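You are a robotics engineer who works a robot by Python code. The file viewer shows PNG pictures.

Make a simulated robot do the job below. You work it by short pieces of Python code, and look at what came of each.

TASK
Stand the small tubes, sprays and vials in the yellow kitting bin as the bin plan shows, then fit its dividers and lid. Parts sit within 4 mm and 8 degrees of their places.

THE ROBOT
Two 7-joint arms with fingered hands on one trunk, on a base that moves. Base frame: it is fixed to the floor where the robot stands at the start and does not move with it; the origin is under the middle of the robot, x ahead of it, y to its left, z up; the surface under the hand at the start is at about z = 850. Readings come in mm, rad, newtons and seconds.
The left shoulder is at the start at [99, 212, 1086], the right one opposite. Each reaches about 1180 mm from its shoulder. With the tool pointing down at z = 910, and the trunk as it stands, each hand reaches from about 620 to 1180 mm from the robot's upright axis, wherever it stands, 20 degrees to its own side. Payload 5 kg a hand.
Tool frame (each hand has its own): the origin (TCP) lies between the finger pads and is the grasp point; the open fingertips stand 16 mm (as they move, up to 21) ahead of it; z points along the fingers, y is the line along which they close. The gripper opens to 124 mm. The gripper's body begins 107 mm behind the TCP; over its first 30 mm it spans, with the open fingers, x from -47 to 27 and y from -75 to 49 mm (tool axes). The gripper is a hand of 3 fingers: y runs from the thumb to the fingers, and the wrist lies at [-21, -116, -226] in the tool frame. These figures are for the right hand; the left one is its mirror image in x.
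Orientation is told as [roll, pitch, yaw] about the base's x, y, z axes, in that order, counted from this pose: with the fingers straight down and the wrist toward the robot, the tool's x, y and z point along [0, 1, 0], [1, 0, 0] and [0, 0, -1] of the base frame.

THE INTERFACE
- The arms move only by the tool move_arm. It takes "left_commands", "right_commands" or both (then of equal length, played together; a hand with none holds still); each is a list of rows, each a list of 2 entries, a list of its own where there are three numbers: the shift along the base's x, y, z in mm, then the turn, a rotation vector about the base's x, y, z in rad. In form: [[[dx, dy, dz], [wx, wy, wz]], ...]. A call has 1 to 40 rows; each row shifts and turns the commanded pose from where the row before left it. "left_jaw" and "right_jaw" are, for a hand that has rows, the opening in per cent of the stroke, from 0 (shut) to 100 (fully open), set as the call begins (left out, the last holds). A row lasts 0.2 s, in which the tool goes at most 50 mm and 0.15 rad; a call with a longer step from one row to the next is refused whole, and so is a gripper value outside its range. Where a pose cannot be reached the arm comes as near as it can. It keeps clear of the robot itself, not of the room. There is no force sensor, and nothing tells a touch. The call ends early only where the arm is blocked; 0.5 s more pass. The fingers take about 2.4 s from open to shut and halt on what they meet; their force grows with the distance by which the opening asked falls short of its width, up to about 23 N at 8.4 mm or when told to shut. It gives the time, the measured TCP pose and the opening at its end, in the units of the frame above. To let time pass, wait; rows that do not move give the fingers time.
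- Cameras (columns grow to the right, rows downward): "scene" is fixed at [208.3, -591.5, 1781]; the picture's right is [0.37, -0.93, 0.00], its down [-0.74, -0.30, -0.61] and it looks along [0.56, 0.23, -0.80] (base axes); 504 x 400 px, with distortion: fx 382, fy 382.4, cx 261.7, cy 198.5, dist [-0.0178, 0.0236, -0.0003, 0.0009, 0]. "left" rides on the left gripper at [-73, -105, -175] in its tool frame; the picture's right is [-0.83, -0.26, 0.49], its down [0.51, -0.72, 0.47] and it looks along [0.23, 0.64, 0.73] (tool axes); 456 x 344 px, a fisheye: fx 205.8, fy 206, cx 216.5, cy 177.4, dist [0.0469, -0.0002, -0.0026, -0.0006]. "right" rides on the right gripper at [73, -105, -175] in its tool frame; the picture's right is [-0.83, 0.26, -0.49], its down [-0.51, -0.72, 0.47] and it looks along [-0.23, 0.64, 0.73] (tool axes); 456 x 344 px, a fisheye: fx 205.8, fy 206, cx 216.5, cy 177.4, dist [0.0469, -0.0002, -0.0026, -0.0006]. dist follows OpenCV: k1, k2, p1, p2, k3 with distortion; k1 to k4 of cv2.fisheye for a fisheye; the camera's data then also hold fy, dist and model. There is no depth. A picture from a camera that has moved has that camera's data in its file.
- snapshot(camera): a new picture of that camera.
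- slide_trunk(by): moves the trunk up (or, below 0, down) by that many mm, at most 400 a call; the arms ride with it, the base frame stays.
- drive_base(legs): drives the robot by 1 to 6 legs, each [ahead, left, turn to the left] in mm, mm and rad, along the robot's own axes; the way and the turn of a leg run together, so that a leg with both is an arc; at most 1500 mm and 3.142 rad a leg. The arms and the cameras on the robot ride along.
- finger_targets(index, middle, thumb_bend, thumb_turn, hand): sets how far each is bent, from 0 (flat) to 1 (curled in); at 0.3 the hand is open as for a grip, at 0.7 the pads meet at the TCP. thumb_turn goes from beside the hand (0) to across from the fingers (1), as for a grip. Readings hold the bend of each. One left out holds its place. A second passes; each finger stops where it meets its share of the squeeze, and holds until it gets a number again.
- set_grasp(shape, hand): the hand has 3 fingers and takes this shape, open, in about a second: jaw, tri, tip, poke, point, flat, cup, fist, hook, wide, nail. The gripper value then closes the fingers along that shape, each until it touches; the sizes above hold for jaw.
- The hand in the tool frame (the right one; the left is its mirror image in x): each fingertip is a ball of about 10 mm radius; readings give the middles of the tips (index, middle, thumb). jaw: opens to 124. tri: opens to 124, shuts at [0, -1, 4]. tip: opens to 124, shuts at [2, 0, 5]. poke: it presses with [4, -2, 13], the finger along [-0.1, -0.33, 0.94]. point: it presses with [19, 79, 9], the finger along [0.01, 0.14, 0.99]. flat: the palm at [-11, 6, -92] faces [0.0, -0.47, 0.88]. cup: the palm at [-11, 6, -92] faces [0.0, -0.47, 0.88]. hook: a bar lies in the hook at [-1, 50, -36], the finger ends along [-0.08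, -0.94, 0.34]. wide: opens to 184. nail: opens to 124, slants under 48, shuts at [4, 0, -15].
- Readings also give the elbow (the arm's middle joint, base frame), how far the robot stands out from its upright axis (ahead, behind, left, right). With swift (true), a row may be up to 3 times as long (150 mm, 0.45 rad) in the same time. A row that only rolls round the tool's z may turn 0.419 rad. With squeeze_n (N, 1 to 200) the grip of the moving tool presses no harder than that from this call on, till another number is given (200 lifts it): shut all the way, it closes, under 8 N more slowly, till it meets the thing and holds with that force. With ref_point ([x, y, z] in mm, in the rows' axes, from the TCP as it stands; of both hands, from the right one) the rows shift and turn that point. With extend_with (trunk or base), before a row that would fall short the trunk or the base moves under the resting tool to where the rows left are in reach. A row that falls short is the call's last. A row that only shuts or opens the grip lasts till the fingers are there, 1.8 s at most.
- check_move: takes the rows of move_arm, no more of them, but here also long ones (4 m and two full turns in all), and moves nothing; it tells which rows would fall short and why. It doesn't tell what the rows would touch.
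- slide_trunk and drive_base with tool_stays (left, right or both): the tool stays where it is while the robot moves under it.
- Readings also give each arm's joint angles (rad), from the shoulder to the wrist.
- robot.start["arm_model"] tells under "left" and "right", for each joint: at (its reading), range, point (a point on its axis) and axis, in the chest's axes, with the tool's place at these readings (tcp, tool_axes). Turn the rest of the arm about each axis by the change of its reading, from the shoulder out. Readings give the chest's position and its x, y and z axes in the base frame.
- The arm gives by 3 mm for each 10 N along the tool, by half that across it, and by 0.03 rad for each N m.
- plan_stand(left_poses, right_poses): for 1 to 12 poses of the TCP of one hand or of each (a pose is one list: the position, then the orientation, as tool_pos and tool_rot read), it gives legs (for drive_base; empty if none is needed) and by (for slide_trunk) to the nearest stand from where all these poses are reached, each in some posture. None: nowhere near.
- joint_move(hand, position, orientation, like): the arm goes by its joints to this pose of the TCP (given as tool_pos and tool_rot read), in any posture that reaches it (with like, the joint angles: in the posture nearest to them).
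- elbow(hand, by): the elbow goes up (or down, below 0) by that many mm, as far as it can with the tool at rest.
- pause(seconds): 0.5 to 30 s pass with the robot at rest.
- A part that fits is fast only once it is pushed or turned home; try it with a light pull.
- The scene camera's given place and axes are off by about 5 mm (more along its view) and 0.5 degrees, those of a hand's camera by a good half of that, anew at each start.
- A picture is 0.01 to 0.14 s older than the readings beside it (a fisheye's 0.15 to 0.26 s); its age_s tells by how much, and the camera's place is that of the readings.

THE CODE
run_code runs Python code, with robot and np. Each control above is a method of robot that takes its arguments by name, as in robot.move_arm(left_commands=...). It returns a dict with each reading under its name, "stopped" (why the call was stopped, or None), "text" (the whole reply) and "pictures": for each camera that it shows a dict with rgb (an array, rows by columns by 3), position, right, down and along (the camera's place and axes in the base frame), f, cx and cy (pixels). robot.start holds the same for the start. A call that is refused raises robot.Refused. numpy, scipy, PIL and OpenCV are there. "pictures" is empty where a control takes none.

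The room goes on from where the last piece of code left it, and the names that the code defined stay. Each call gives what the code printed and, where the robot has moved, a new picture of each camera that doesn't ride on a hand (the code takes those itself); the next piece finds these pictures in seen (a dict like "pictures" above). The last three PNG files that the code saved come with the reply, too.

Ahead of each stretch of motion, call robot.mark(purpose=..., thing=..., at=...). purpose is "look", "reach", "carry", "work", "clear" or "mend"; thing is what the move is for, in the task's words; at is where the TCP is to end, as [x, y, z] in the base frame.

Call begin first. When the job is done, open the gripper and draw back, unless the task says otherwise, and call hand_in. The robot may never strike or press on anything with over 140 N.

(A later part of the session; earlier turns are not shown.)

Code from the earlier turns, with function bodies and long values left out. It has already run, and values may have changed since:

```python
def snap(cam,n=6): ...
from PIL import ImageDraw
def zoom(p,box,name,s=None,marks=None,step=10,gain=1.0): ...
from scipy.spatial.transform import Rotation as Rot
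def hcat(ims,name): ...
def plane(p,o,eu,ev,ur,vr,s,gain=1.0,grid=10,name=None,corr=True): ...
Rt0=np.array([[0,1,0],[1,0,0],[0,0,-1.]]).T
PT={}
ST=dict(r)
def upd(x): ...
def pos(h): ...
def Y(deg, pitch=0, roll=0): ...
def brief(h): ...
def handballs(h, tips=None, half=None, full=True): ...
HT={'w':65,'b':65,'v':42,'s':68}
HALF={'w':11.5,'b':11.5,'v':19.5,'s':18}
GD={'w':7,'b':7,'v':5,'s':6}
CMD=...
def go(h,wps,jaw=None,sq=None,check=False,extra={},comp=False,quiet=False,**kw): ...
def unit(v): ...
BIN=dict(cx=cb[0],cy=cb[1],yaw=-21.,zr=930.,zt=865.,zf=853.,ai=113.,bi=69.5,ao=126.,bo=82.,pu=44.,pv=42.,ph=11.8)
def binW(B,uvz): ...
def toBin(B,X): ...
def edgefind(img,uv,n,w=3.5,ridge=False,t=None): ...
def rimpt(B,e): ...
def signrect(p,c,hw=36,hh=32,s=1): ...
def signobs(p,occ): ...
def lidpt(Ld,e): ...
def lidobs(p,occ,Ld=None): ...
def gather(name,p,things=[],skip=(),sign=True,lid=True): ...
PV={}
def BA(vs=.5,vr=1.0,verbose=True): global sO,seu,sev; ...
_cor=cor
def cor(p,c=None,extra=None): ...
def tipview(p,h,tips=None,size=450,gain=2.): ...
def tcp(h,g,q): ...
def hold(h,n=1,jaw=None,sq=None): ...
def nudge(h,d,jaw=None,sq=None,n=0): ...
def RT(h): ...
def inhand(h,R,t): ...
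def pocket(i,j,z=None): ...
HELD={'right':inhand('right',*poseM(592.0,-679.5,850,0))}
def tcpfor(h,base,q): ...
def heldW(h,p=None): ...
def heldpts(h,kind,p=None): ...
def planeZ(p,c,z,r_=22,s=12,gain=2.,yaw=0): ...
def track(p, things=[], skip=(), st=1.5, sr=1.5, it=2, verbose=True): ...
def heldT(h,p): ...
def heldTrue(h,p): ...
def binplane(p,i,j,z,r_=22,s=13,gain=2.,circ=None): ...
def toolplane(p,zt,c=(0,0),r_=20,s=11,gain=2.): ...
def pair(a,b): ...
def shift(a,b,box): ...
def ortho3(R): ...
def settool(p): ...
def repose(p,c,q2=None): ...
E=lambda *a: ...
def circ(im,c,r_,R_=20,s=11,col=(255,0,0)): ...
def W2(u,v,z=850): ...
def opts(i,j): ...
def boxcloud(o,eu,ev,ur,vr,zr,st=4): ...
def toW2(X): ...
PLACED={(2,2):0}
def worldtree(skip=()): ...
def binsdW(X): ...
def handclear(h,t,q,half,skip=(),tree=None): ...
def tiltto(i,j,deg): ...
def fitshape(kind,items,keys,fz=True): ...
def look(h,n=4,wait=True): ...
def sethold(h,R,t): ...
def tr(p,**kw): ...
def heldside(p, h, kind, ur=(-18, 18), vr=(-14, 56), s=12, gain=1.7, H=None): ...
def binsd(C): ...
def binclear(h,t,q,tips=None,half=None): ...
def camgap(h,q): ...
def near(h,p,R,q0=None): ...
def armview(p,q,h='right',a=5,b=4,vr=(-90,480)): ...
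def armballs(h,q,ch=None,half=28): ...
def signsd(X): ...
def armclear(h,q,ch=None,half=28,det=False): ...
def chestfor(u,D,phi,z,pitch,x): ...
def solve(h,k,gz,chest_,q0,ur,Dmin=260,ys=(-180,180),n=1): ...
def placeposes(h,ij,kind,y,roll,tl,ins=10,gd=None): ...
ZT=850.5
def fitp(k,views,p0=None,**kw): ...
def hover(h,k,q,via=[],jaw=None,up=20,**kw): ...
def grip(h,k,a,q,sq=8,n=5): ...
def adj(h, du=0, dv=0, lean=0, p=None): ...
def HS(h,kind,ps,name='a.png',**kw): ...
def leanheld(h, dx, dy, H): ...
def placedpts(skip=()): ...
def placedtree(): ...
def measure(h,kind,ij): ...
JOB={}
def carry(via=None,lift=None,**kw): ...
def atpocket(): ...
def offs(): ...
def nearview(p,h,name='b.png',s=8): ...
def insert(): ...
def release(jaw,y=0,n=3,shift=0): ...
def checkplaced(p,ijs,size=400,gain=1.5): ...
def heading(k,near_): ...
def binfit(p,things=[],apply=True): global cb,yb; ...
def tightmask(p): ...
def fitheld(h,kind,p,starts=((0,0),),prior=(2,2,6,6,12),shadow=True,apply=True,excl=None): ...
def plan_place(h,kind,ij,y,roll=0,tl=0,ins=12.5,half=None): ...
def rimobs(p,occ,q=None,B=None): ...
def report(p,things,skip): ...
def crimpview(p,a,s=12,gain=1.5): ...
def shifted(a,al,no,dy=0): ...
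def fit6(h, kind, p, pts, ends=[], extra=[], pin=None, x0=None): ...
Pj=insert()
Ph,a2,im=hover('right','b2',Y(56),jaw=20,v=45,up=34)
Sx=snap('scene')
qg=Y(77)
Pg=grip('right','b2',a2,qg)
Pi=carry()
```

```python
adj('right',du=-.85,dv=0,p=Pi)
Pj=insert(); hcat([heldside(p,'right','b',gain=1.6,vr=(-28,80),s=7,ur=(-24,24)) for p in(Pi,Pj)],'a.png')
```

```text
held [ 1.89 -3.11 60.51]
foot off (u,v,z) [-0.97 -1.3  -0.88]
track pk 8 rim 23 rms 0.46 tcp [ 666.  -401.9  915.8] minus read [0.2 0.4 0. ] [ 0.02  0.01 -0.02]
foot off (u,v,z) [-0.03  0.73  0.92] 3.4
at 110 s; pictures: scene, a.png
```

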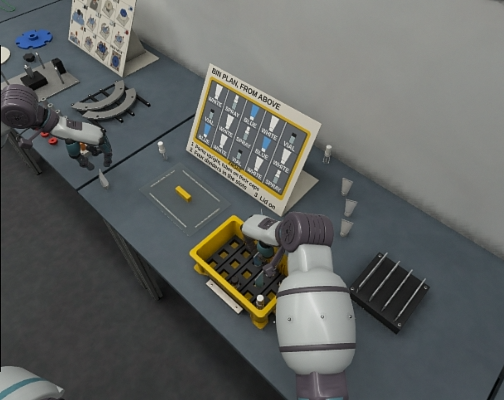

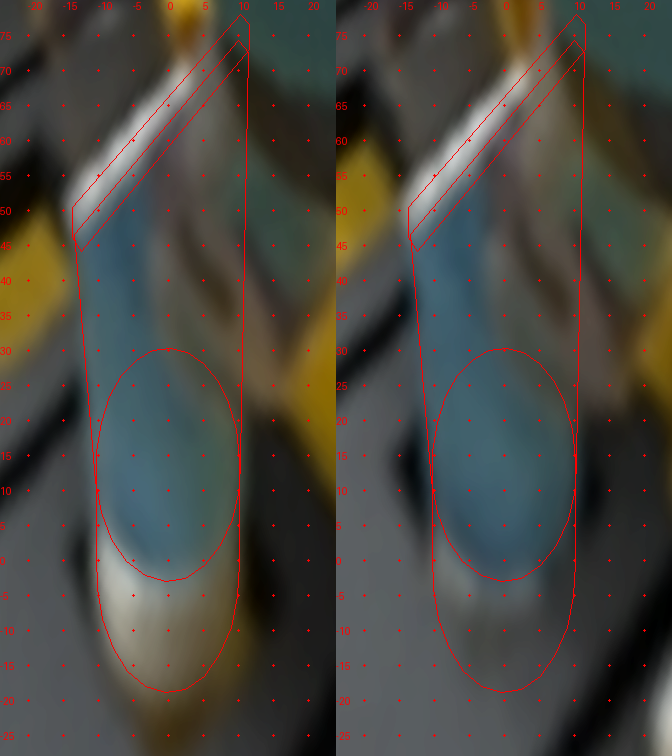

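```python
release(9)
def scan(h,kind,ij,ys,rolls=(0,),tls=(0,),half=None):
    tree=placedtree()
    for roll in rolls:
      for tl in tls:
        o=[]
        for y in ys:
            t,q=placeposes(h,ij,kind,y,roll,tl,ins=12); hf=half or HALF[kind]+3.5; C,Rr=handballs(h,half=hf); X=C@(q.as_matrix()@Rt0).T+t
            o.append((y,float(binclear(h,t,q,half=hf)[0]),float((tree.query(X)[0]-Rr).min().round(1))))
        print(roll,tl,o)
PLACED[(2,3)]=0; scan('right','w',(1,4),(-35,-25,-15,-5,5,15,25),rolls=(0,-12)); del PLACED[(2,3)]
Ph,a2,im=hover('right','w3',Y(heading('w3',0)-6),jaw=20,v=45,up=26)
hcat([im,crimpview(Ph,PT['w3'])],'a.png')
Sx=snap('scene'); binfit(Sx,placedpts(),apply=False); checkplaced(Sx,[(0,2)],500).save('b.png')
```

```text
right t 112.2 [666.5, -401.4, 915.4] [-0.2 -2.2 63.4] gap 10.5 tips [[3.0, 15.0, 4.9], [-13.3, -4.0, -58.2], [0.3, -16.5, 4.5]] q [1.543, 1.316, -0.677, 1.836, 1.897, -1.304, -0.668] elb [228.9, -669.5, 1017.0]  
   err [ 0.7  0.9 -0.4] None
0 0 [(-35, -0.3, 8.1), (-25, 3.9, 5.4), (-15, 8.5, 3.2), (-5, 12.8, 2.1), (5, 10.2, 2.1), (15, 6.1, 3.2), (25, 2.1, 5.4)]
-12 0 [(-35, 3.4, 10.8), (-25, 7.5, 7.5), (-15, 10.4, 4.8), (-5, 13.1, 2.7), (5, 12.1, 1.7), (15, 9.7, 1.7), (25, 6.3, 2.8)]
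clear {'things': np.float64(31.9), 'bin': np.float64(152.0), 'table': np.float64(46.5), 'wall': np.float64(171.2)}
right t 116.4 [853.0, -592.9, 936.9] [ 0.  -0.2 -7.8] gap 23.3 tips [[1.7, 22.1, 4.4], [-12.9, -4.9, -56.5], [0.7, -23.5, 4.3]] q [1.785, 1.124, -0.785, 1.407, 1.127, -1.312, 0.291] elb [319.5, -632.5, 1017.1]  
   err [-0.2 -0.3 -0.1] [-0.02 -0.17 -0.27]
prior [ 852.4 -591.5] 88.5 now [ 851.  -590.6] 85.3 rms 4.7
bin [ 623.64 -387.05  -20.46] moved (u,v) [ 0.22 -0.16] 5 36
at 117 s; pictures: scene, a.png, b.png
```

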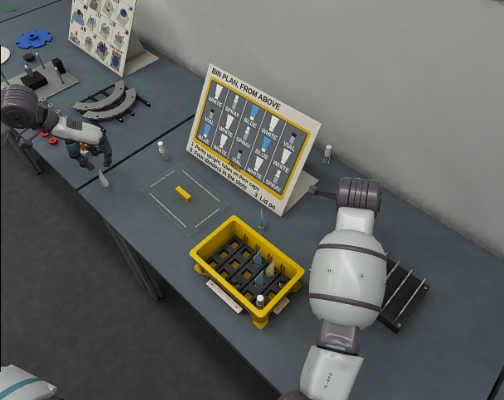

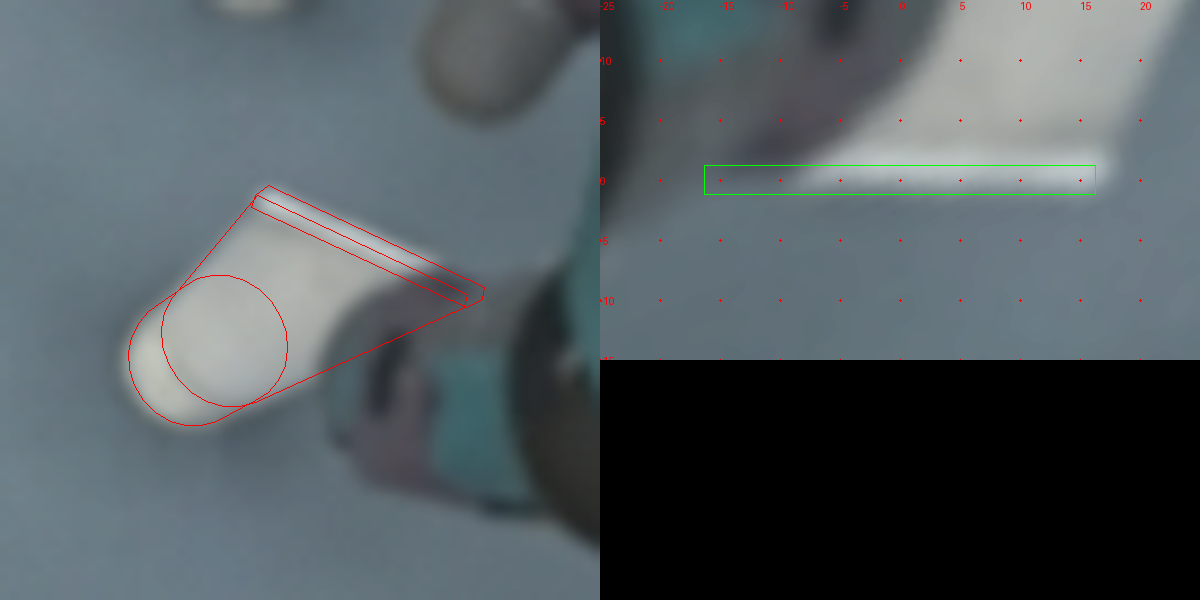

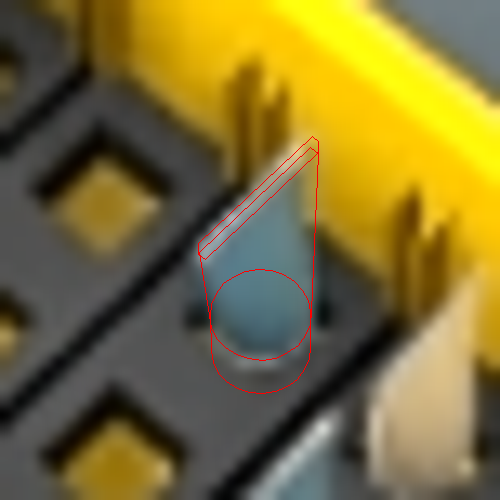

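```python
qg=Y(-9,0,-12)
Pg=grip('right','w3',[851.4,-590.8,np.radians(87),ZT],qg); fitheld('right','w',Pg); HS('right','w',[Pg],gain=1.5,vr=(-24,80),s=10,ur=(-24,24))
```

```text
right t 119.9 [852.3, -591.6, 911.2] [-11.6  -0.2  -9.1] gap 2.1 tips [[3.6, 8.4, 5.7], [-12.4, -4.8, -69.3], [0.0, -13.3, 3.3]] q [1.784, 1.108, -0.855, 1.482, 0.927, -1.347, 0.342] elb [327.7, -629.1, 1010.6]  
   err [-0.1 -0.5  0.1]
held fit [-1.3 -0.2  5.8  1.8  4.9] cost 10.8 foot [12.5 -7.2 59. ]
at 120 s; pictures: scene, a.png
```

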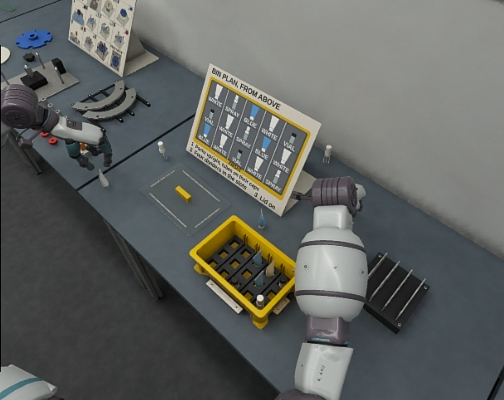

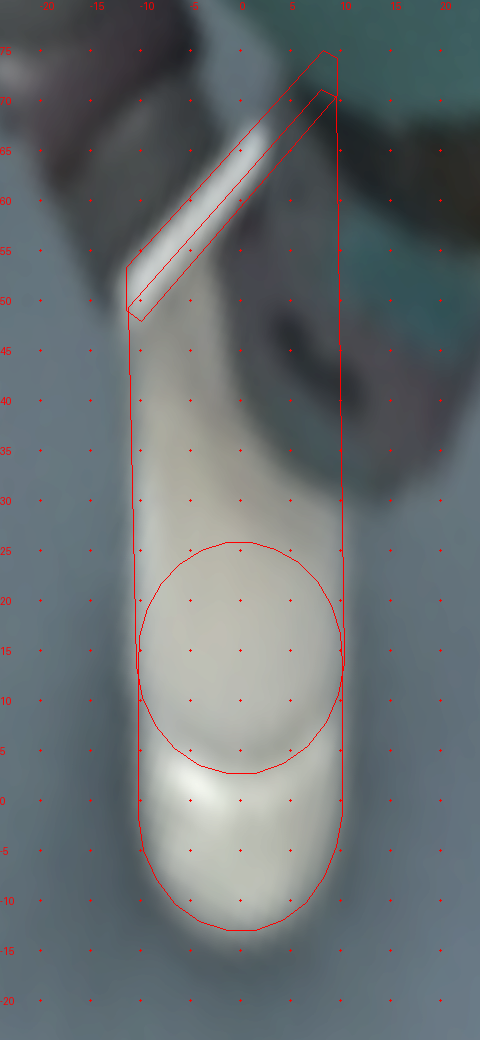

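```python
for y in(-20,-25,-30): plan_place('right','w',(1,4),y,roll=-12)
plan_place('right','w',(1,4),-28,roll=-12)
t,q=JOB['t'],JOB['q']; near('right',t,q); go('right',[(CMD['right'][0]+[0,0,90],None),(t+[0,0,90],q),(t,q)],check=True)
Pi=carry(); HS('right','w',[Pg,Pi],gain=1.5,vr=(-24,80),s=9,ur=(-24,24)); nearview(Pi,'right',s=8)
```

```text
tilt 0.0 bin (np.float64(10.4), array([ 2., 14.,  4.])) parts 5.4
tilt 0.0 bin (np.float64(9.0), array([ 2., 14.,  4.])) parts 7.4
tilt 0.0 bin (np.float64(7.7), array([ 2., 14.,  4.])) parts 9.3
tilt 0.0 bin (np.float64(8.2), array([ 2., 14.,  4.])) parts 8.6
[ 2.12  1.37 -1.38  2.29  0.88 -1.96  1.51] err 0.0 margin 0.05 elbow [ 230. -673. 1081.] cam (-68, 83)
12 every row is in reach
right t 123.3 [595.9, -468.4, 931.3] [-13.2  -6.  -48.5] gap 1.3 tips [[3.6, 8.4, 5.7], [-13.5, -3.7, -71.0], [-0.2, -12.2, 2.5]] q [2.337, 1.363, -1.578, 2.279, 0.929, -1.944, 1.524] elb [232.0, -673.5, 1105.7]  
   err [ 1.5  1.1 -0.2] [ 0.    0.04 -0.06]
track pk 8 rim 27 rms 0.74 tcp [ 596.6 -469.2  931.5] minus read [2.1 0.2 0. ] [ 0.03 -0.02 -0.01]
foot off (u,v,z) [-1.02  1.96  0.01]
at 124 s; pictures: scene, a.png, b.png
```

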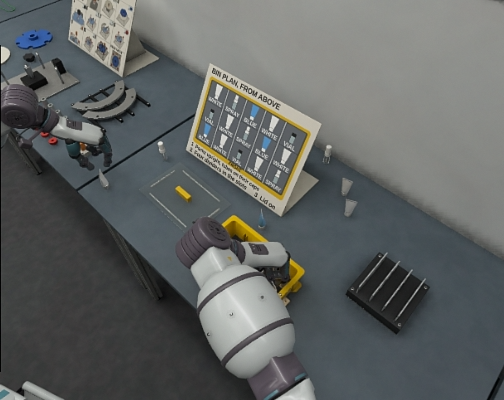

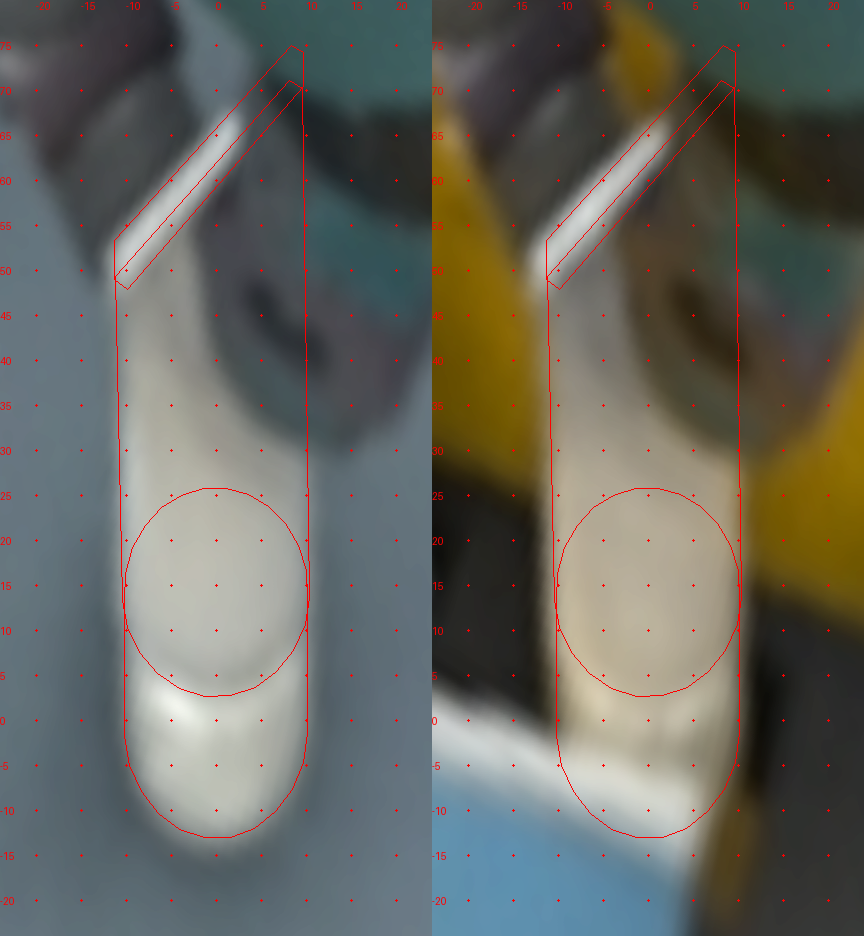

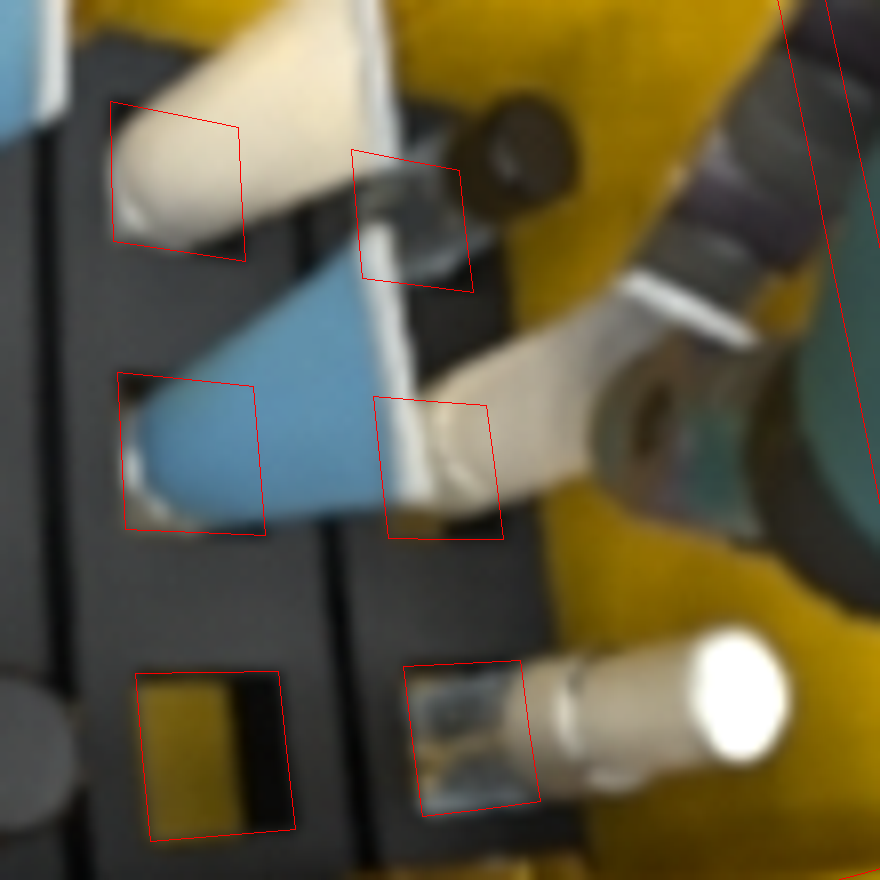

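```python
adj('right',du=-.55,dv=-.9,p=Pi); report(Pi,[heldpts('right','w',Pi)]+placedpts(),list(PLACED)+[(1,4)])
def insert(first=None):
    h=JOB['h']; offs(); p0=CMD[h][0]; d=JOB['d']; ax=JOB['ax']
    rows=[d-ax*.5,-ax*2.5]; rest=JOB['up']-3 if first is None else first-3; n=int(np.ceil(rest/4.5)); rows+=[-ax*rest/n]*n
    x=upd(robot.move_arm(**{h+'_commands':[[r_.round(3).tolist(),[0,0,0]] for r_ in rows]})); CMD[h]=(p0+np.sum(rows,0),CMD[h][1])
    if x['stopped']: print('STOP',x['stopped'])
    p=measure(h,JOB['kind'],JOB['ij']); R,b=heldTrue(h,p); print('foot off (u,v,z)',(toBin(BIN,b)-toBin(BIN,JOB['base']))[0].round(2),ST[h+'_finger_gap'],ST[h+'_fingertips']); return p
Pj=insert(); hcat([heldside(p,'right','w',gain=1.5,vr=(-24,90),s=7,ur=(-24,24)) for p in(Pi,Pj)],'a.png')
```

```text
held [13.35 -7.36 58.75]
{('i', 0, -1): [-0.0], ('i', 0, 1): [0.1], ('i', 1, 1): [0.3, 0.2, 0.1, 0.0, -0.0, -0.2, -0.1, -0.2, -0.3, -0.1, -0.6], ('o', 0, 1): [-0.1], ('o', 1, -1): [1.2, 0.9], ('o', 1, 1): [0.1, 0.1, 0.1, 0.1, 0.0, 0.1, 0.2, 0.1, 0.2, 0.1, 0.2]}
[((0, 0), [0.13, -0.36]), ((0, 1), [-0.03, -0.31]), ((1, 0), [0.11, -0.1]), ((1, 1), [-0.11, -0.09]), ((1, 2), [0.11, 0.01]), ((2, 0), [-0.15, 0.34]), ((2, 1), [-0.25, 0.2]), ((2, 3), [0.42, -0.02])]
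foot off (u,v,z) [-1.9   2.23  0.01]
track pk 7 rim 27 rms 0.75 tcp [ 593.8 -470.9  916. ] minus read [ 2.1 -0.5  1. ] [ 0.03 -0.02 -0.02]
foot off (u,v,z) [0.67 0.21 0.99] 1.8 [[3.6, 8.4, 5.7], [-13.5, -3.7, -71.0], [0.9, -12.2, 2.9]]
at 126 s; pictures: scene, a.png
```

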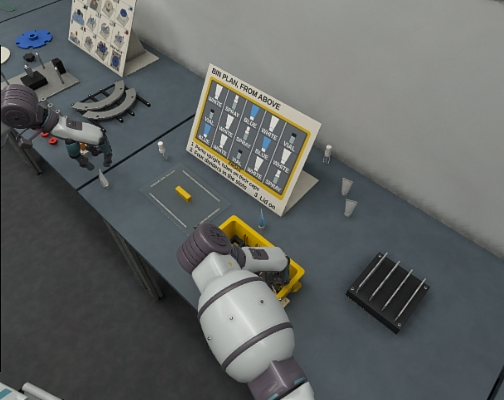

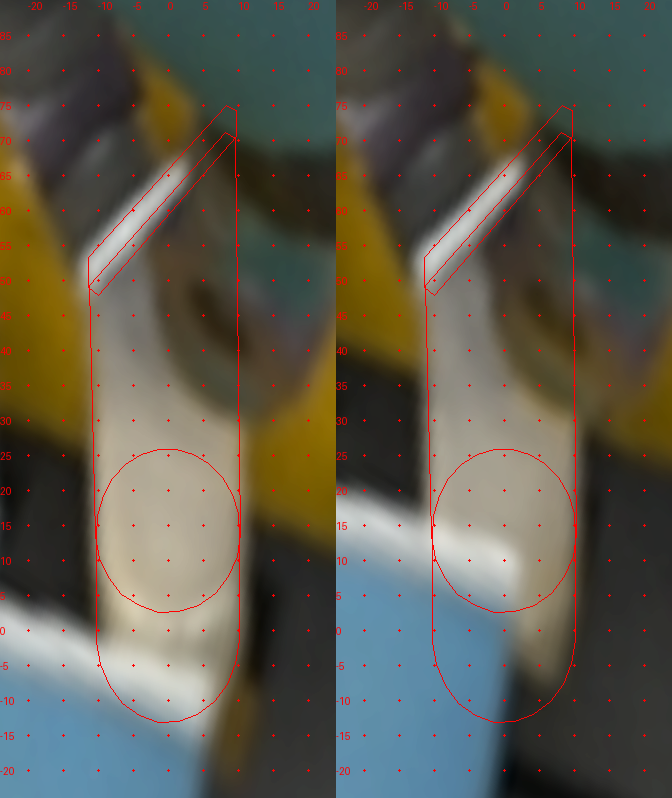

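```python
release(9,y=70)
Ph,a2,im=hover('right','w2',Y(heading('w2',0)-7),jaw=20,v=48,up=26)
hcat([im,crimpview(Ph,PT['w2'])],'a.png')
Sx=snap('scene'); binfit(Sx,placedpts(),apply=False); checkplaced(Sx,[(1,4)],500).save('b.png')
```

```text
right t 127.7 [591.5, -469.1, 915.9] [-13.1  -6.1 -48.5] gap 10.7 tips [[2.9, 16.5, 5.9], [-12.9, -5.0, -57.1], [-0.1, -16.4, 3.2]] q [2.307, 1.375, -1.585, 2.29, 0.904, -1.923, 1.538] elb [224.8, -675.8, 1102.6]  
   err [-0.2  1.3  0.9] None
clear {'things': np.float64(30.0), 'bin': np.float64(195.4), 'table': np.float64(46.5), 'wall': np.float64(102.7)}
right t 132.1 [928.9, -584.5, 934.7] [ 0.1  0.2 -0.5] gap 24.0 tips [[2.1, 22.0, 5.2], [-12.8, -3.6, -56.9], [-0.6, -22.8, 3.3]] q [2.283, 1.033, -1.529, 1.11, 1.501, -1.051, 0.098] elb [373.3, -605.2, 1110.0]  
   err [ 1.2  1.5 -2.3] [ 0.12  0.23 -0.18]
prior [ 926.7 -585. ] 96.7 now [ 925.6 -583.1] 91.8 rms 4.3
bin [ 623.66 -387.06  -20.46] moved (u,v) [ 0.22 -0.14] 5 36
at 133 s; pictures: scene, a.png, b.png
```

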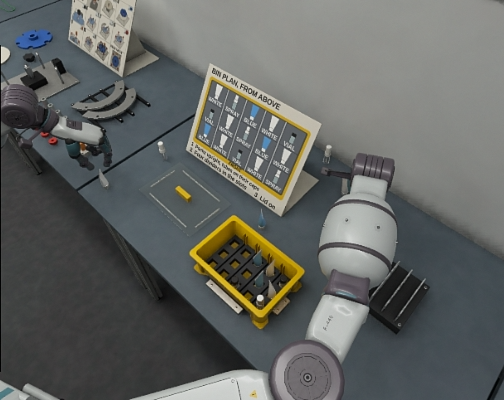

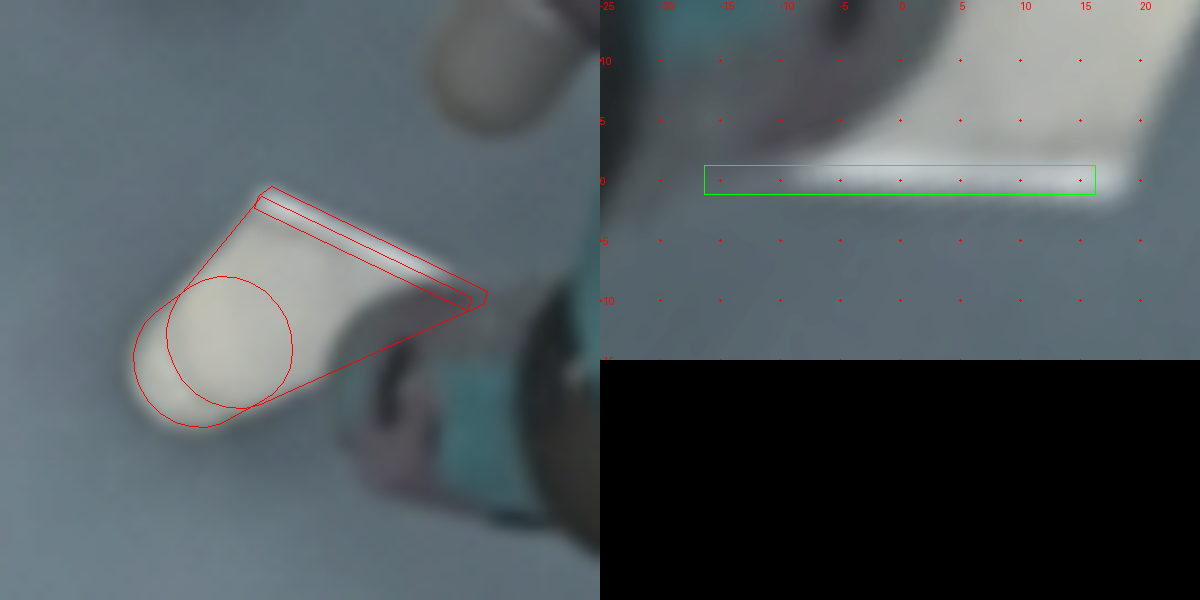

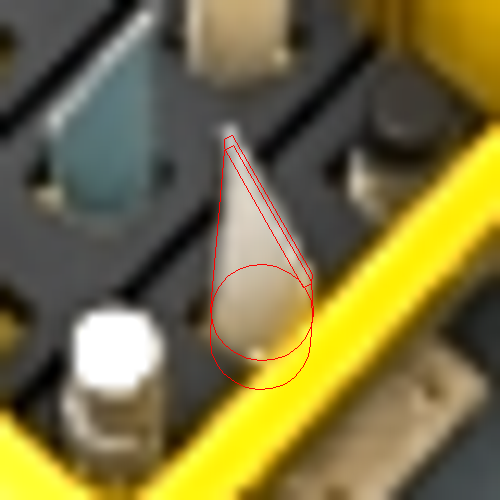

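```python
qg=Y(-3,-4)
Pg=grip('right','w2',[925.9,-583.2,np.radians(94),ZT],qg); fitheld('right','w',Pg); HS('right','w',[Pg],gain=1.5,vr=(-26,80),s=10,ur=(-24,24))
for y in(90,100,108): t,q,ax=plan_place('right','w',(2,3),y); near('right',t,q)
```

```text
right t 136.6 [925.4, -584.5, 911.8] [ 0.1 -3.8 -2.9] gap 0.0 tips [[4.1, 5.0, 5.6], [-12.0, -4.2, -69.5], [0.1, -17.3, 4.3]] q [2.239, 1.086, -1.531, 1.21, 1.421, -0.946, 0.216] elb [352.5, -617.6, 1098.9]  
   err [-1.2 -0.3  0.7]
held fit [-2.8 -0.4  2.5  3.5  5.4] cost 12.4 foot [ 1.4 -7.8 60. ]
tilt 0.0 bin (np.float64(9.6), array([  3.,  25., -16.])) parts 0.7
[ 1.88  1.63 -1.17  2.04  2.17 -1.09 -0.94] err 0.0 margin 0.47 elbow [ 109. -692. 1098.] cam (57, 91)
tilt 0.0 bin (np.float64(5.5), array([  3.,  27., -20.])) parts 0.1
[ 1.85  1.58 -1.13  1.98  2.24 -1.2  -1.1 ] err 0.0 margin 0.53 elbow [ 131. -691. 1091.] cam (71, 81)
tilt 0.0 bin (np.float64(2.5), array([  3.,  27., -20.])) parts 0.8
[ 1.82  1.54 -1.09  1.94  2.27 -1.31 -1.21] err 0.0 margin 0.58 elbow [ 150. -689. 1083.] cam (80, 71)
at 137 s; pictures: scene, a.png
```

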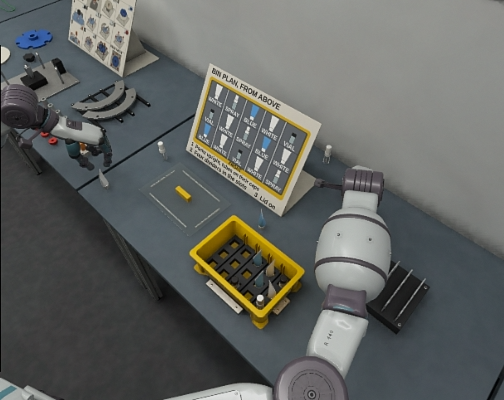

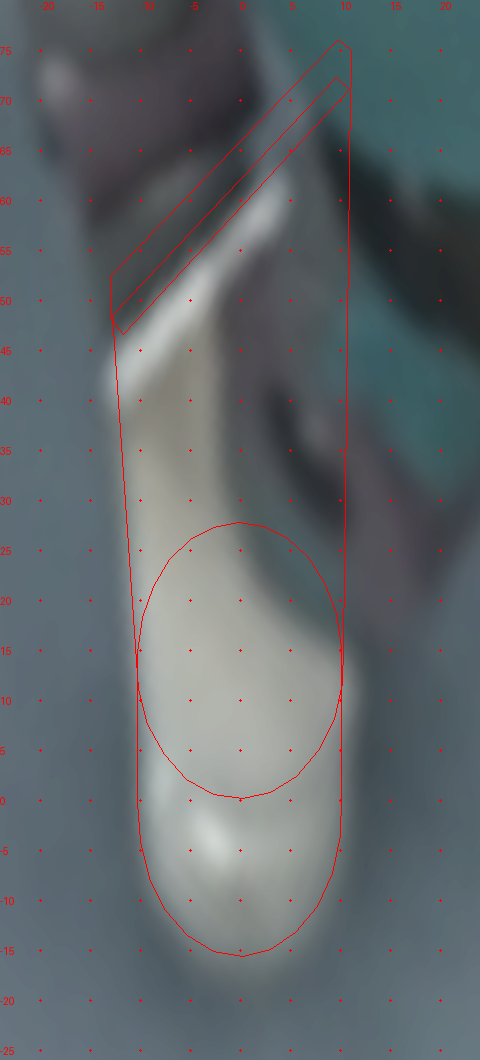

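```python
def adj2(h,kind,base,top,p):
    # apparent offsets (du,dv) of foot and of top in the heldside picture; heights stay
    q=_cor(p); Rt=p['tool'][1].as_matrix()@Rt0; R=Rt@HELD[h][0]; t=p['tool'][0]+Rt@HELD[h][1]; ax=R[:,2]; c=q['position']; eu=unit(np.cross(t-c,ax)); out=[]
    for z,(du,dv) in((0,base),(HT[kind],top)):
        D=t+ax*(z+dv)+eu*du-c; out.append(c+D*(((t+ax*z-c)@ax)/(D@ax)))
    n=unit(out[1]-out[0]); R=Rot.from_rotvec(np.cross(ax,n)).as_matrix()@R
    HELD[h]=(Rt.T@R,Rt.T@(out[0]-p['tool'][0])); print('foot',HELD[h][1].round(1),'grip',(HELD[h][1]+HELD[h][0][:,2]*(HT[kind]-GD[kind])).round(1),'tips mid',((p['tips'][0]+p['tips'][2])/2).round(1))
adj2('right','w',(.2,-1.0),(0,-7),Pg); HS('right','w',[Pg],gain=1.5,vr=(-26,80),s=8,ur=(-24,24))
for y in(90,100): t,q,ax=plan_place('right','w',(2,3),y)
```

```text
foot [ 1.7 -8.4 59.9] grip [ 1.4 -6.2  3.5] tips mid [ 2.1 -6.2  4.9]
tilt 0.0 bin (np.float64(12.8), array([ 2., 14.,  4.])) parts 6.5
tilt 0.0 bin (np.float64(8.3), array([  3.,  27., -20.])) parts 7.1
at 137 s; pictures: a.png
```

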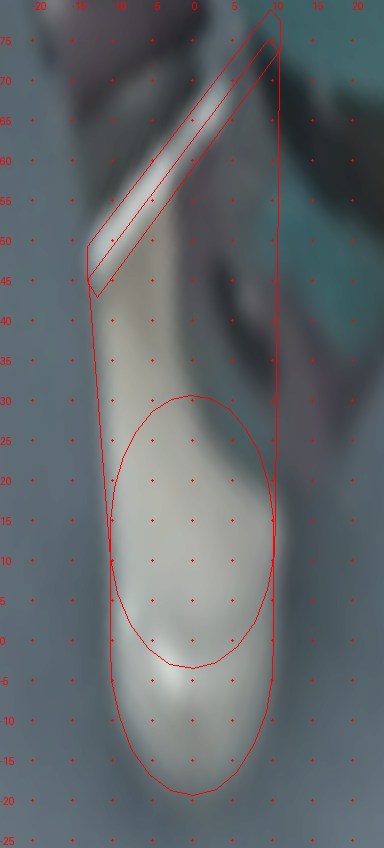

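```python
Pi=carry(); HS('right','w',[Pg,Pi],gain=1.7,vr=(-26,80),s=9,ur=(-24,24)); nearview(Pi,'right',s=8)
```

```text
right t 140.4 [573.4, -408.3, 931.0] [-0.3 -2.2 79.5] gap 0.0 tips [[4.1, 5.0, 5.6], [-12.5, -2.7, -71.2], [0.1, -17.3, 4.3]] q [2.073, 1.517, -1.3, 1.951, 2.178, -1.306, -0.988] elb [157.4, -686.0, 1087.9]  
   err [ 2.1 -0.5 -0.1] [-0.06 -0.01 -0.06]
track pk 0 rim 13 rms 1.04 tcp [ 573.  -408.9  930.4] minus read [ 1.7 -1.1 -0.6] [-0.   -0.01 -0.03]
foot off (u,v,z) [ 0.55  2.07 -0.61]
at 141 s; pictures: scene, a.png, b.png
```

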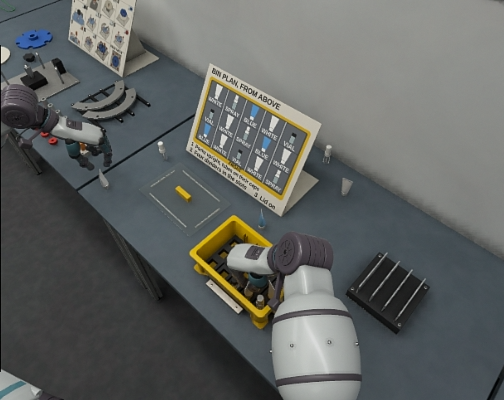

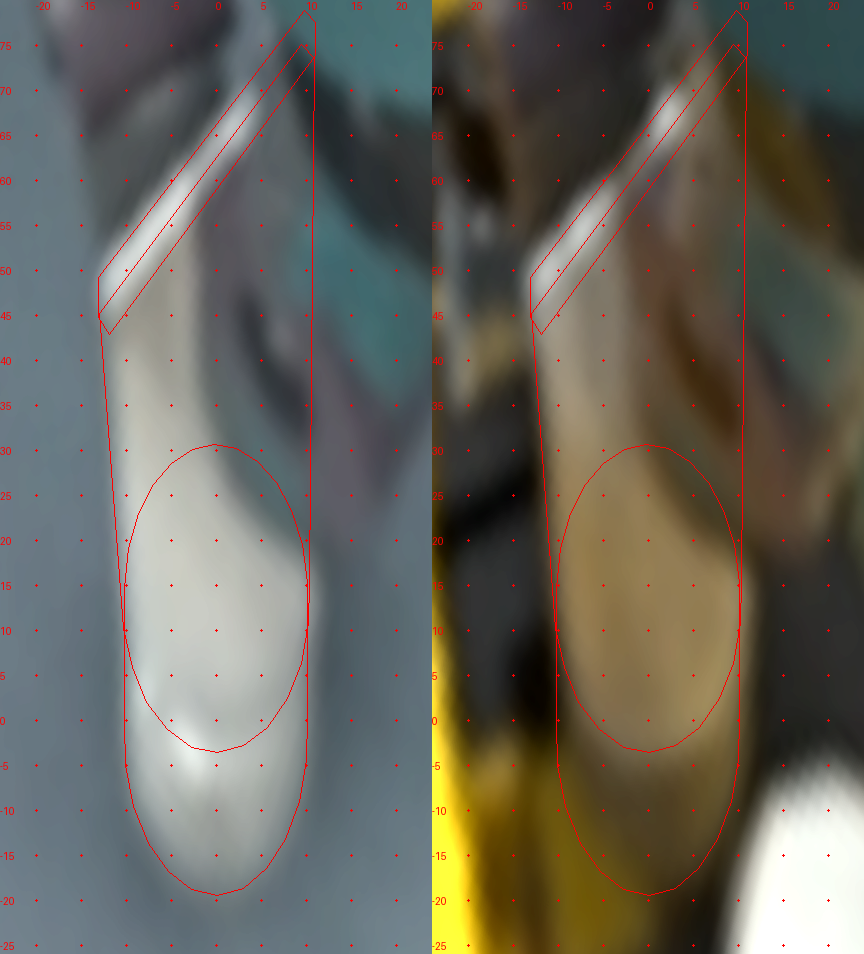

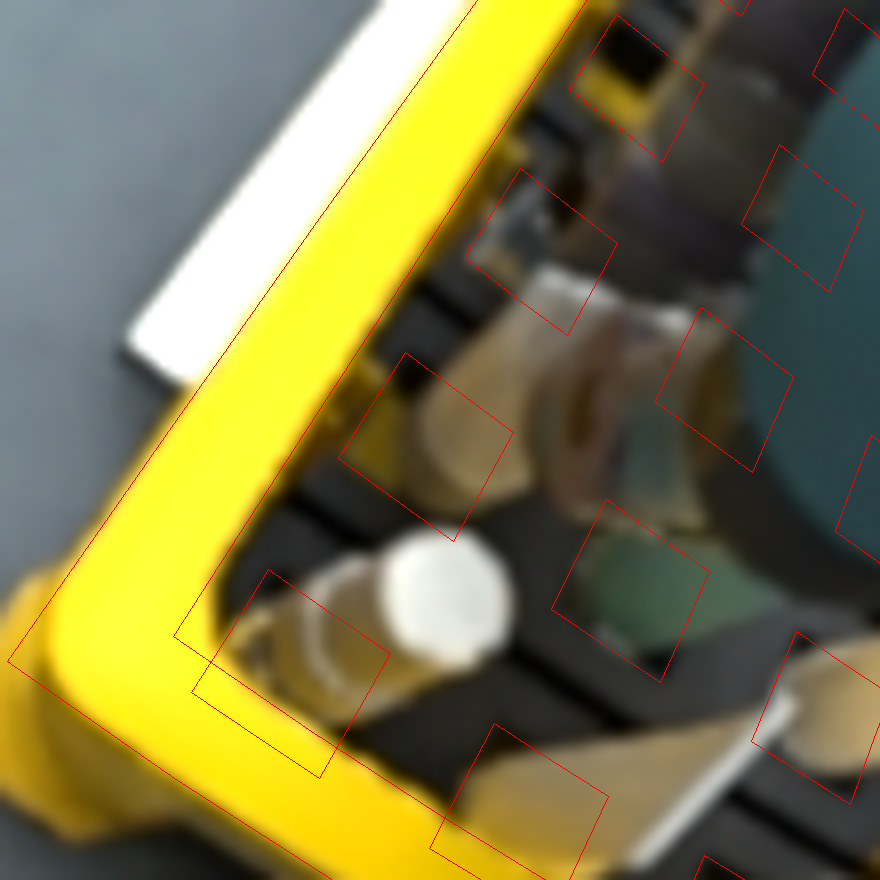

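```python
adj('right',du=.85,dv=-.8,p=Pi); offs(); report(Pi,[heldpts('right','w',Pi)]+placedpts(),list(PLACED)+[(2,3)])
def foamview(p,ij,name='b.png',ur=(-60,40),vr=(-26,40),s=13,gain=2.2):
    c=pocket(*ij,BIN['zt']); y=np.radians(BIN['yaw']); im=plane(p,c,[np.sin(y),-np.cos(y),0],[np.cos(y),np.sin(y),0],ur,vr,s,gain,grid=5); d=ImageDraw.Draw(im); ph=BIN['ph']
    for a in(-2,-1,0,1,2):
        for b in(-1,0,1): u=a*BIN['pu'];v=b*BIN['pv']; d.rectangle([(u-ph-ur[0])*s,(vr[1]-v-ph)*s,(u+ph-ur[0])*s,(vr[1]-v+ph)*s],outline=(0,255,0))
        u=(a+.5)*BIN['pu']; d.line([(u-ur[0])*s,0,(u-ur[0])*s,im.height],fill=(0,255,255))
    im.save(name)
foamview(Pi,(2,3))
```

```text
held [ 1.2  -9.3  59.89]
foot off (u,v,z) [ 1.31  2.67 -0.6 ]
{('i', 1, 1): [0.2, 0.2, 0.0, -0.2, -0.3], ('o', 1, -1): [0.6, 0.6, -1.5, 0.6], ('o', 1, 1): [-0.1, -0.1, 0.1, -0.1, 0.1]}
[]
at 141 s; pictures: b.png
```

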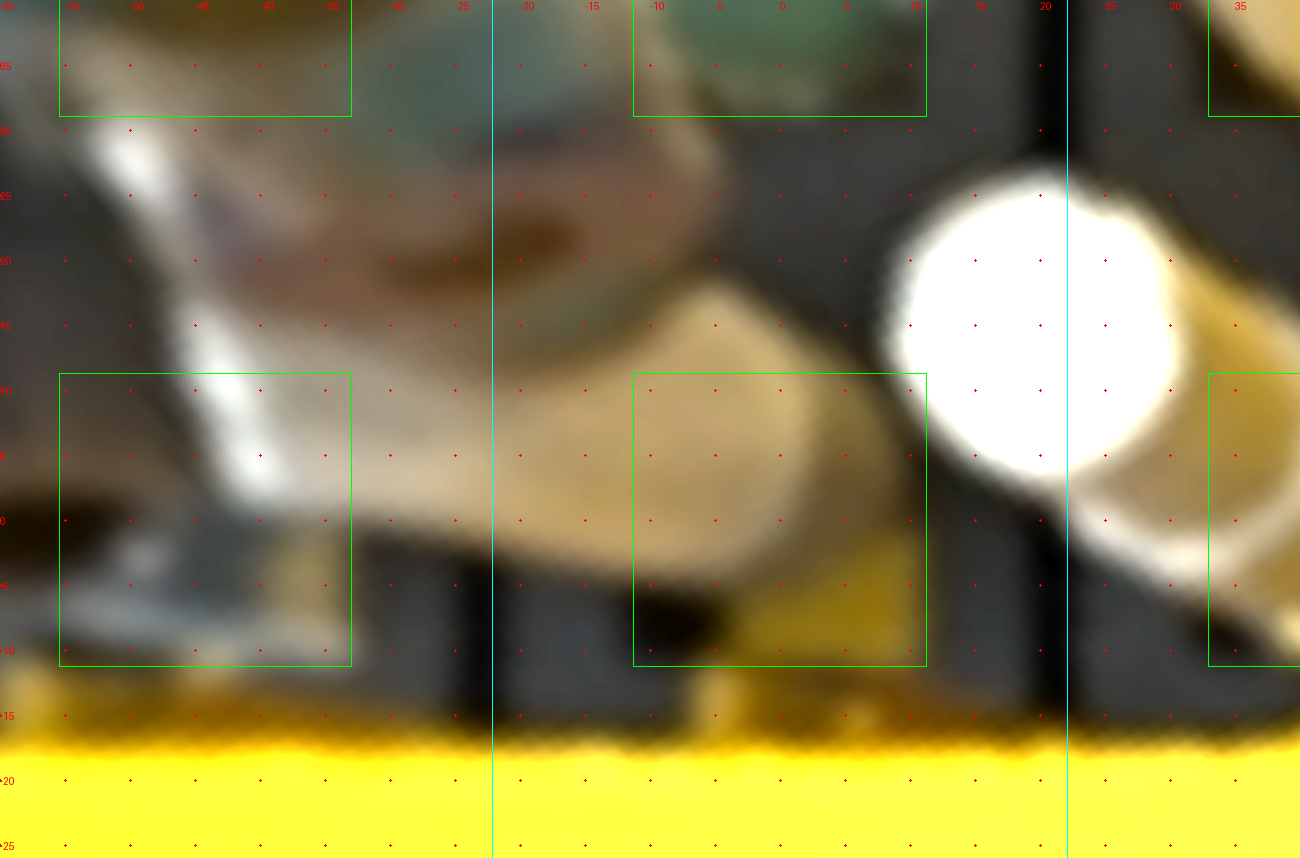

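```python
def binvec(u,v): return binW(BIN,[u,v,0])[0]-binW(BIN,[0,0,0])[0]
JOB['base']=JOB['base']+binvec(-.9,.3)
Pj=insert(); hcat([heldside(p,'right','w',gain=1.7,vr=(-24,90),s=7,ur=(-24,24)) for p in(Pi,Pj)],'a.png')
```

```text
foot off (u,v,z) [ 2.21  2.37 -0.6 ]
track pk 0 rim 16 rms 0.83 tcp [ 565.9 -408.4  923.2] minus read [-3.9 -3.5  8. ] [ 0.01 -0.02 -0.  ]
foot off (u,v,z) [ 4.36 -4.29  8.62] 0.0 [[4.6, 4.6, 5.2], [-12.5, -2.7, -71.2], [0.9, -17.7, 2.8]]
at 143 s; pictures: scene, a.png
```

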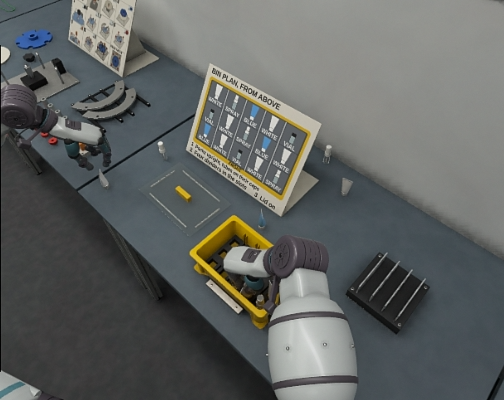

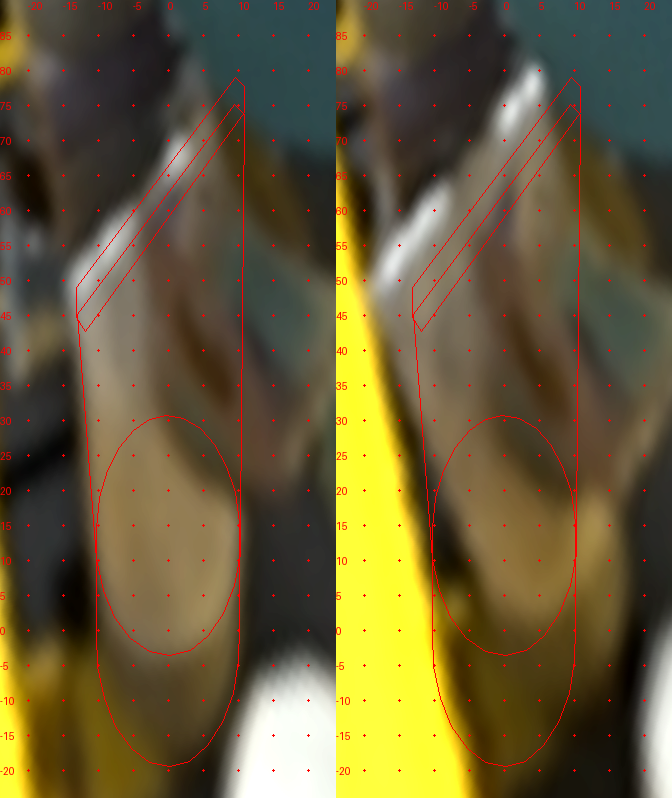

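```python
brief('right'); print(pos('right')-CMD['right'][0], Pj['readpos']-CMD['right'][0])
PV[Pj['name']]=np.zeros(6); Pj['true']=Pj['tool']
nearview(Pj,'right','a.png',s=10); foamview(Pj,(2,3))
Sx=snap('scene'); binfit(Sx,placedpts()+[armballs('right',ST['right_joint angles'])[0]],apply=False); zoom(Sx,(225,260,285,315),'c.png',s=16,gain=1.6,step=5)
```

```text
right t 142.7 [568.2, -404.3, 925.2] [-0.4 -2.  79.4] gap 0.0 tips [[4.6, 4.6, 5.2], [-12.5, -2.7, -71.2], [0.9, -17.7, 2.8]] q [2.058, 1.524, -1.3, 1.97, 2.169, -1.286, -0.986] elb [156.3, -688.4, 1090.1]  
[-1.6404431   0.56681607 10.03844924] [-3.09389536  1.9525136   9.56559176]
bin [ 623.62 -387.28  -20.69] moved (u,v) [ 0.44 -0.1 ] 1 27
at 143 s; pictures: a.png, b.png, c.png
```

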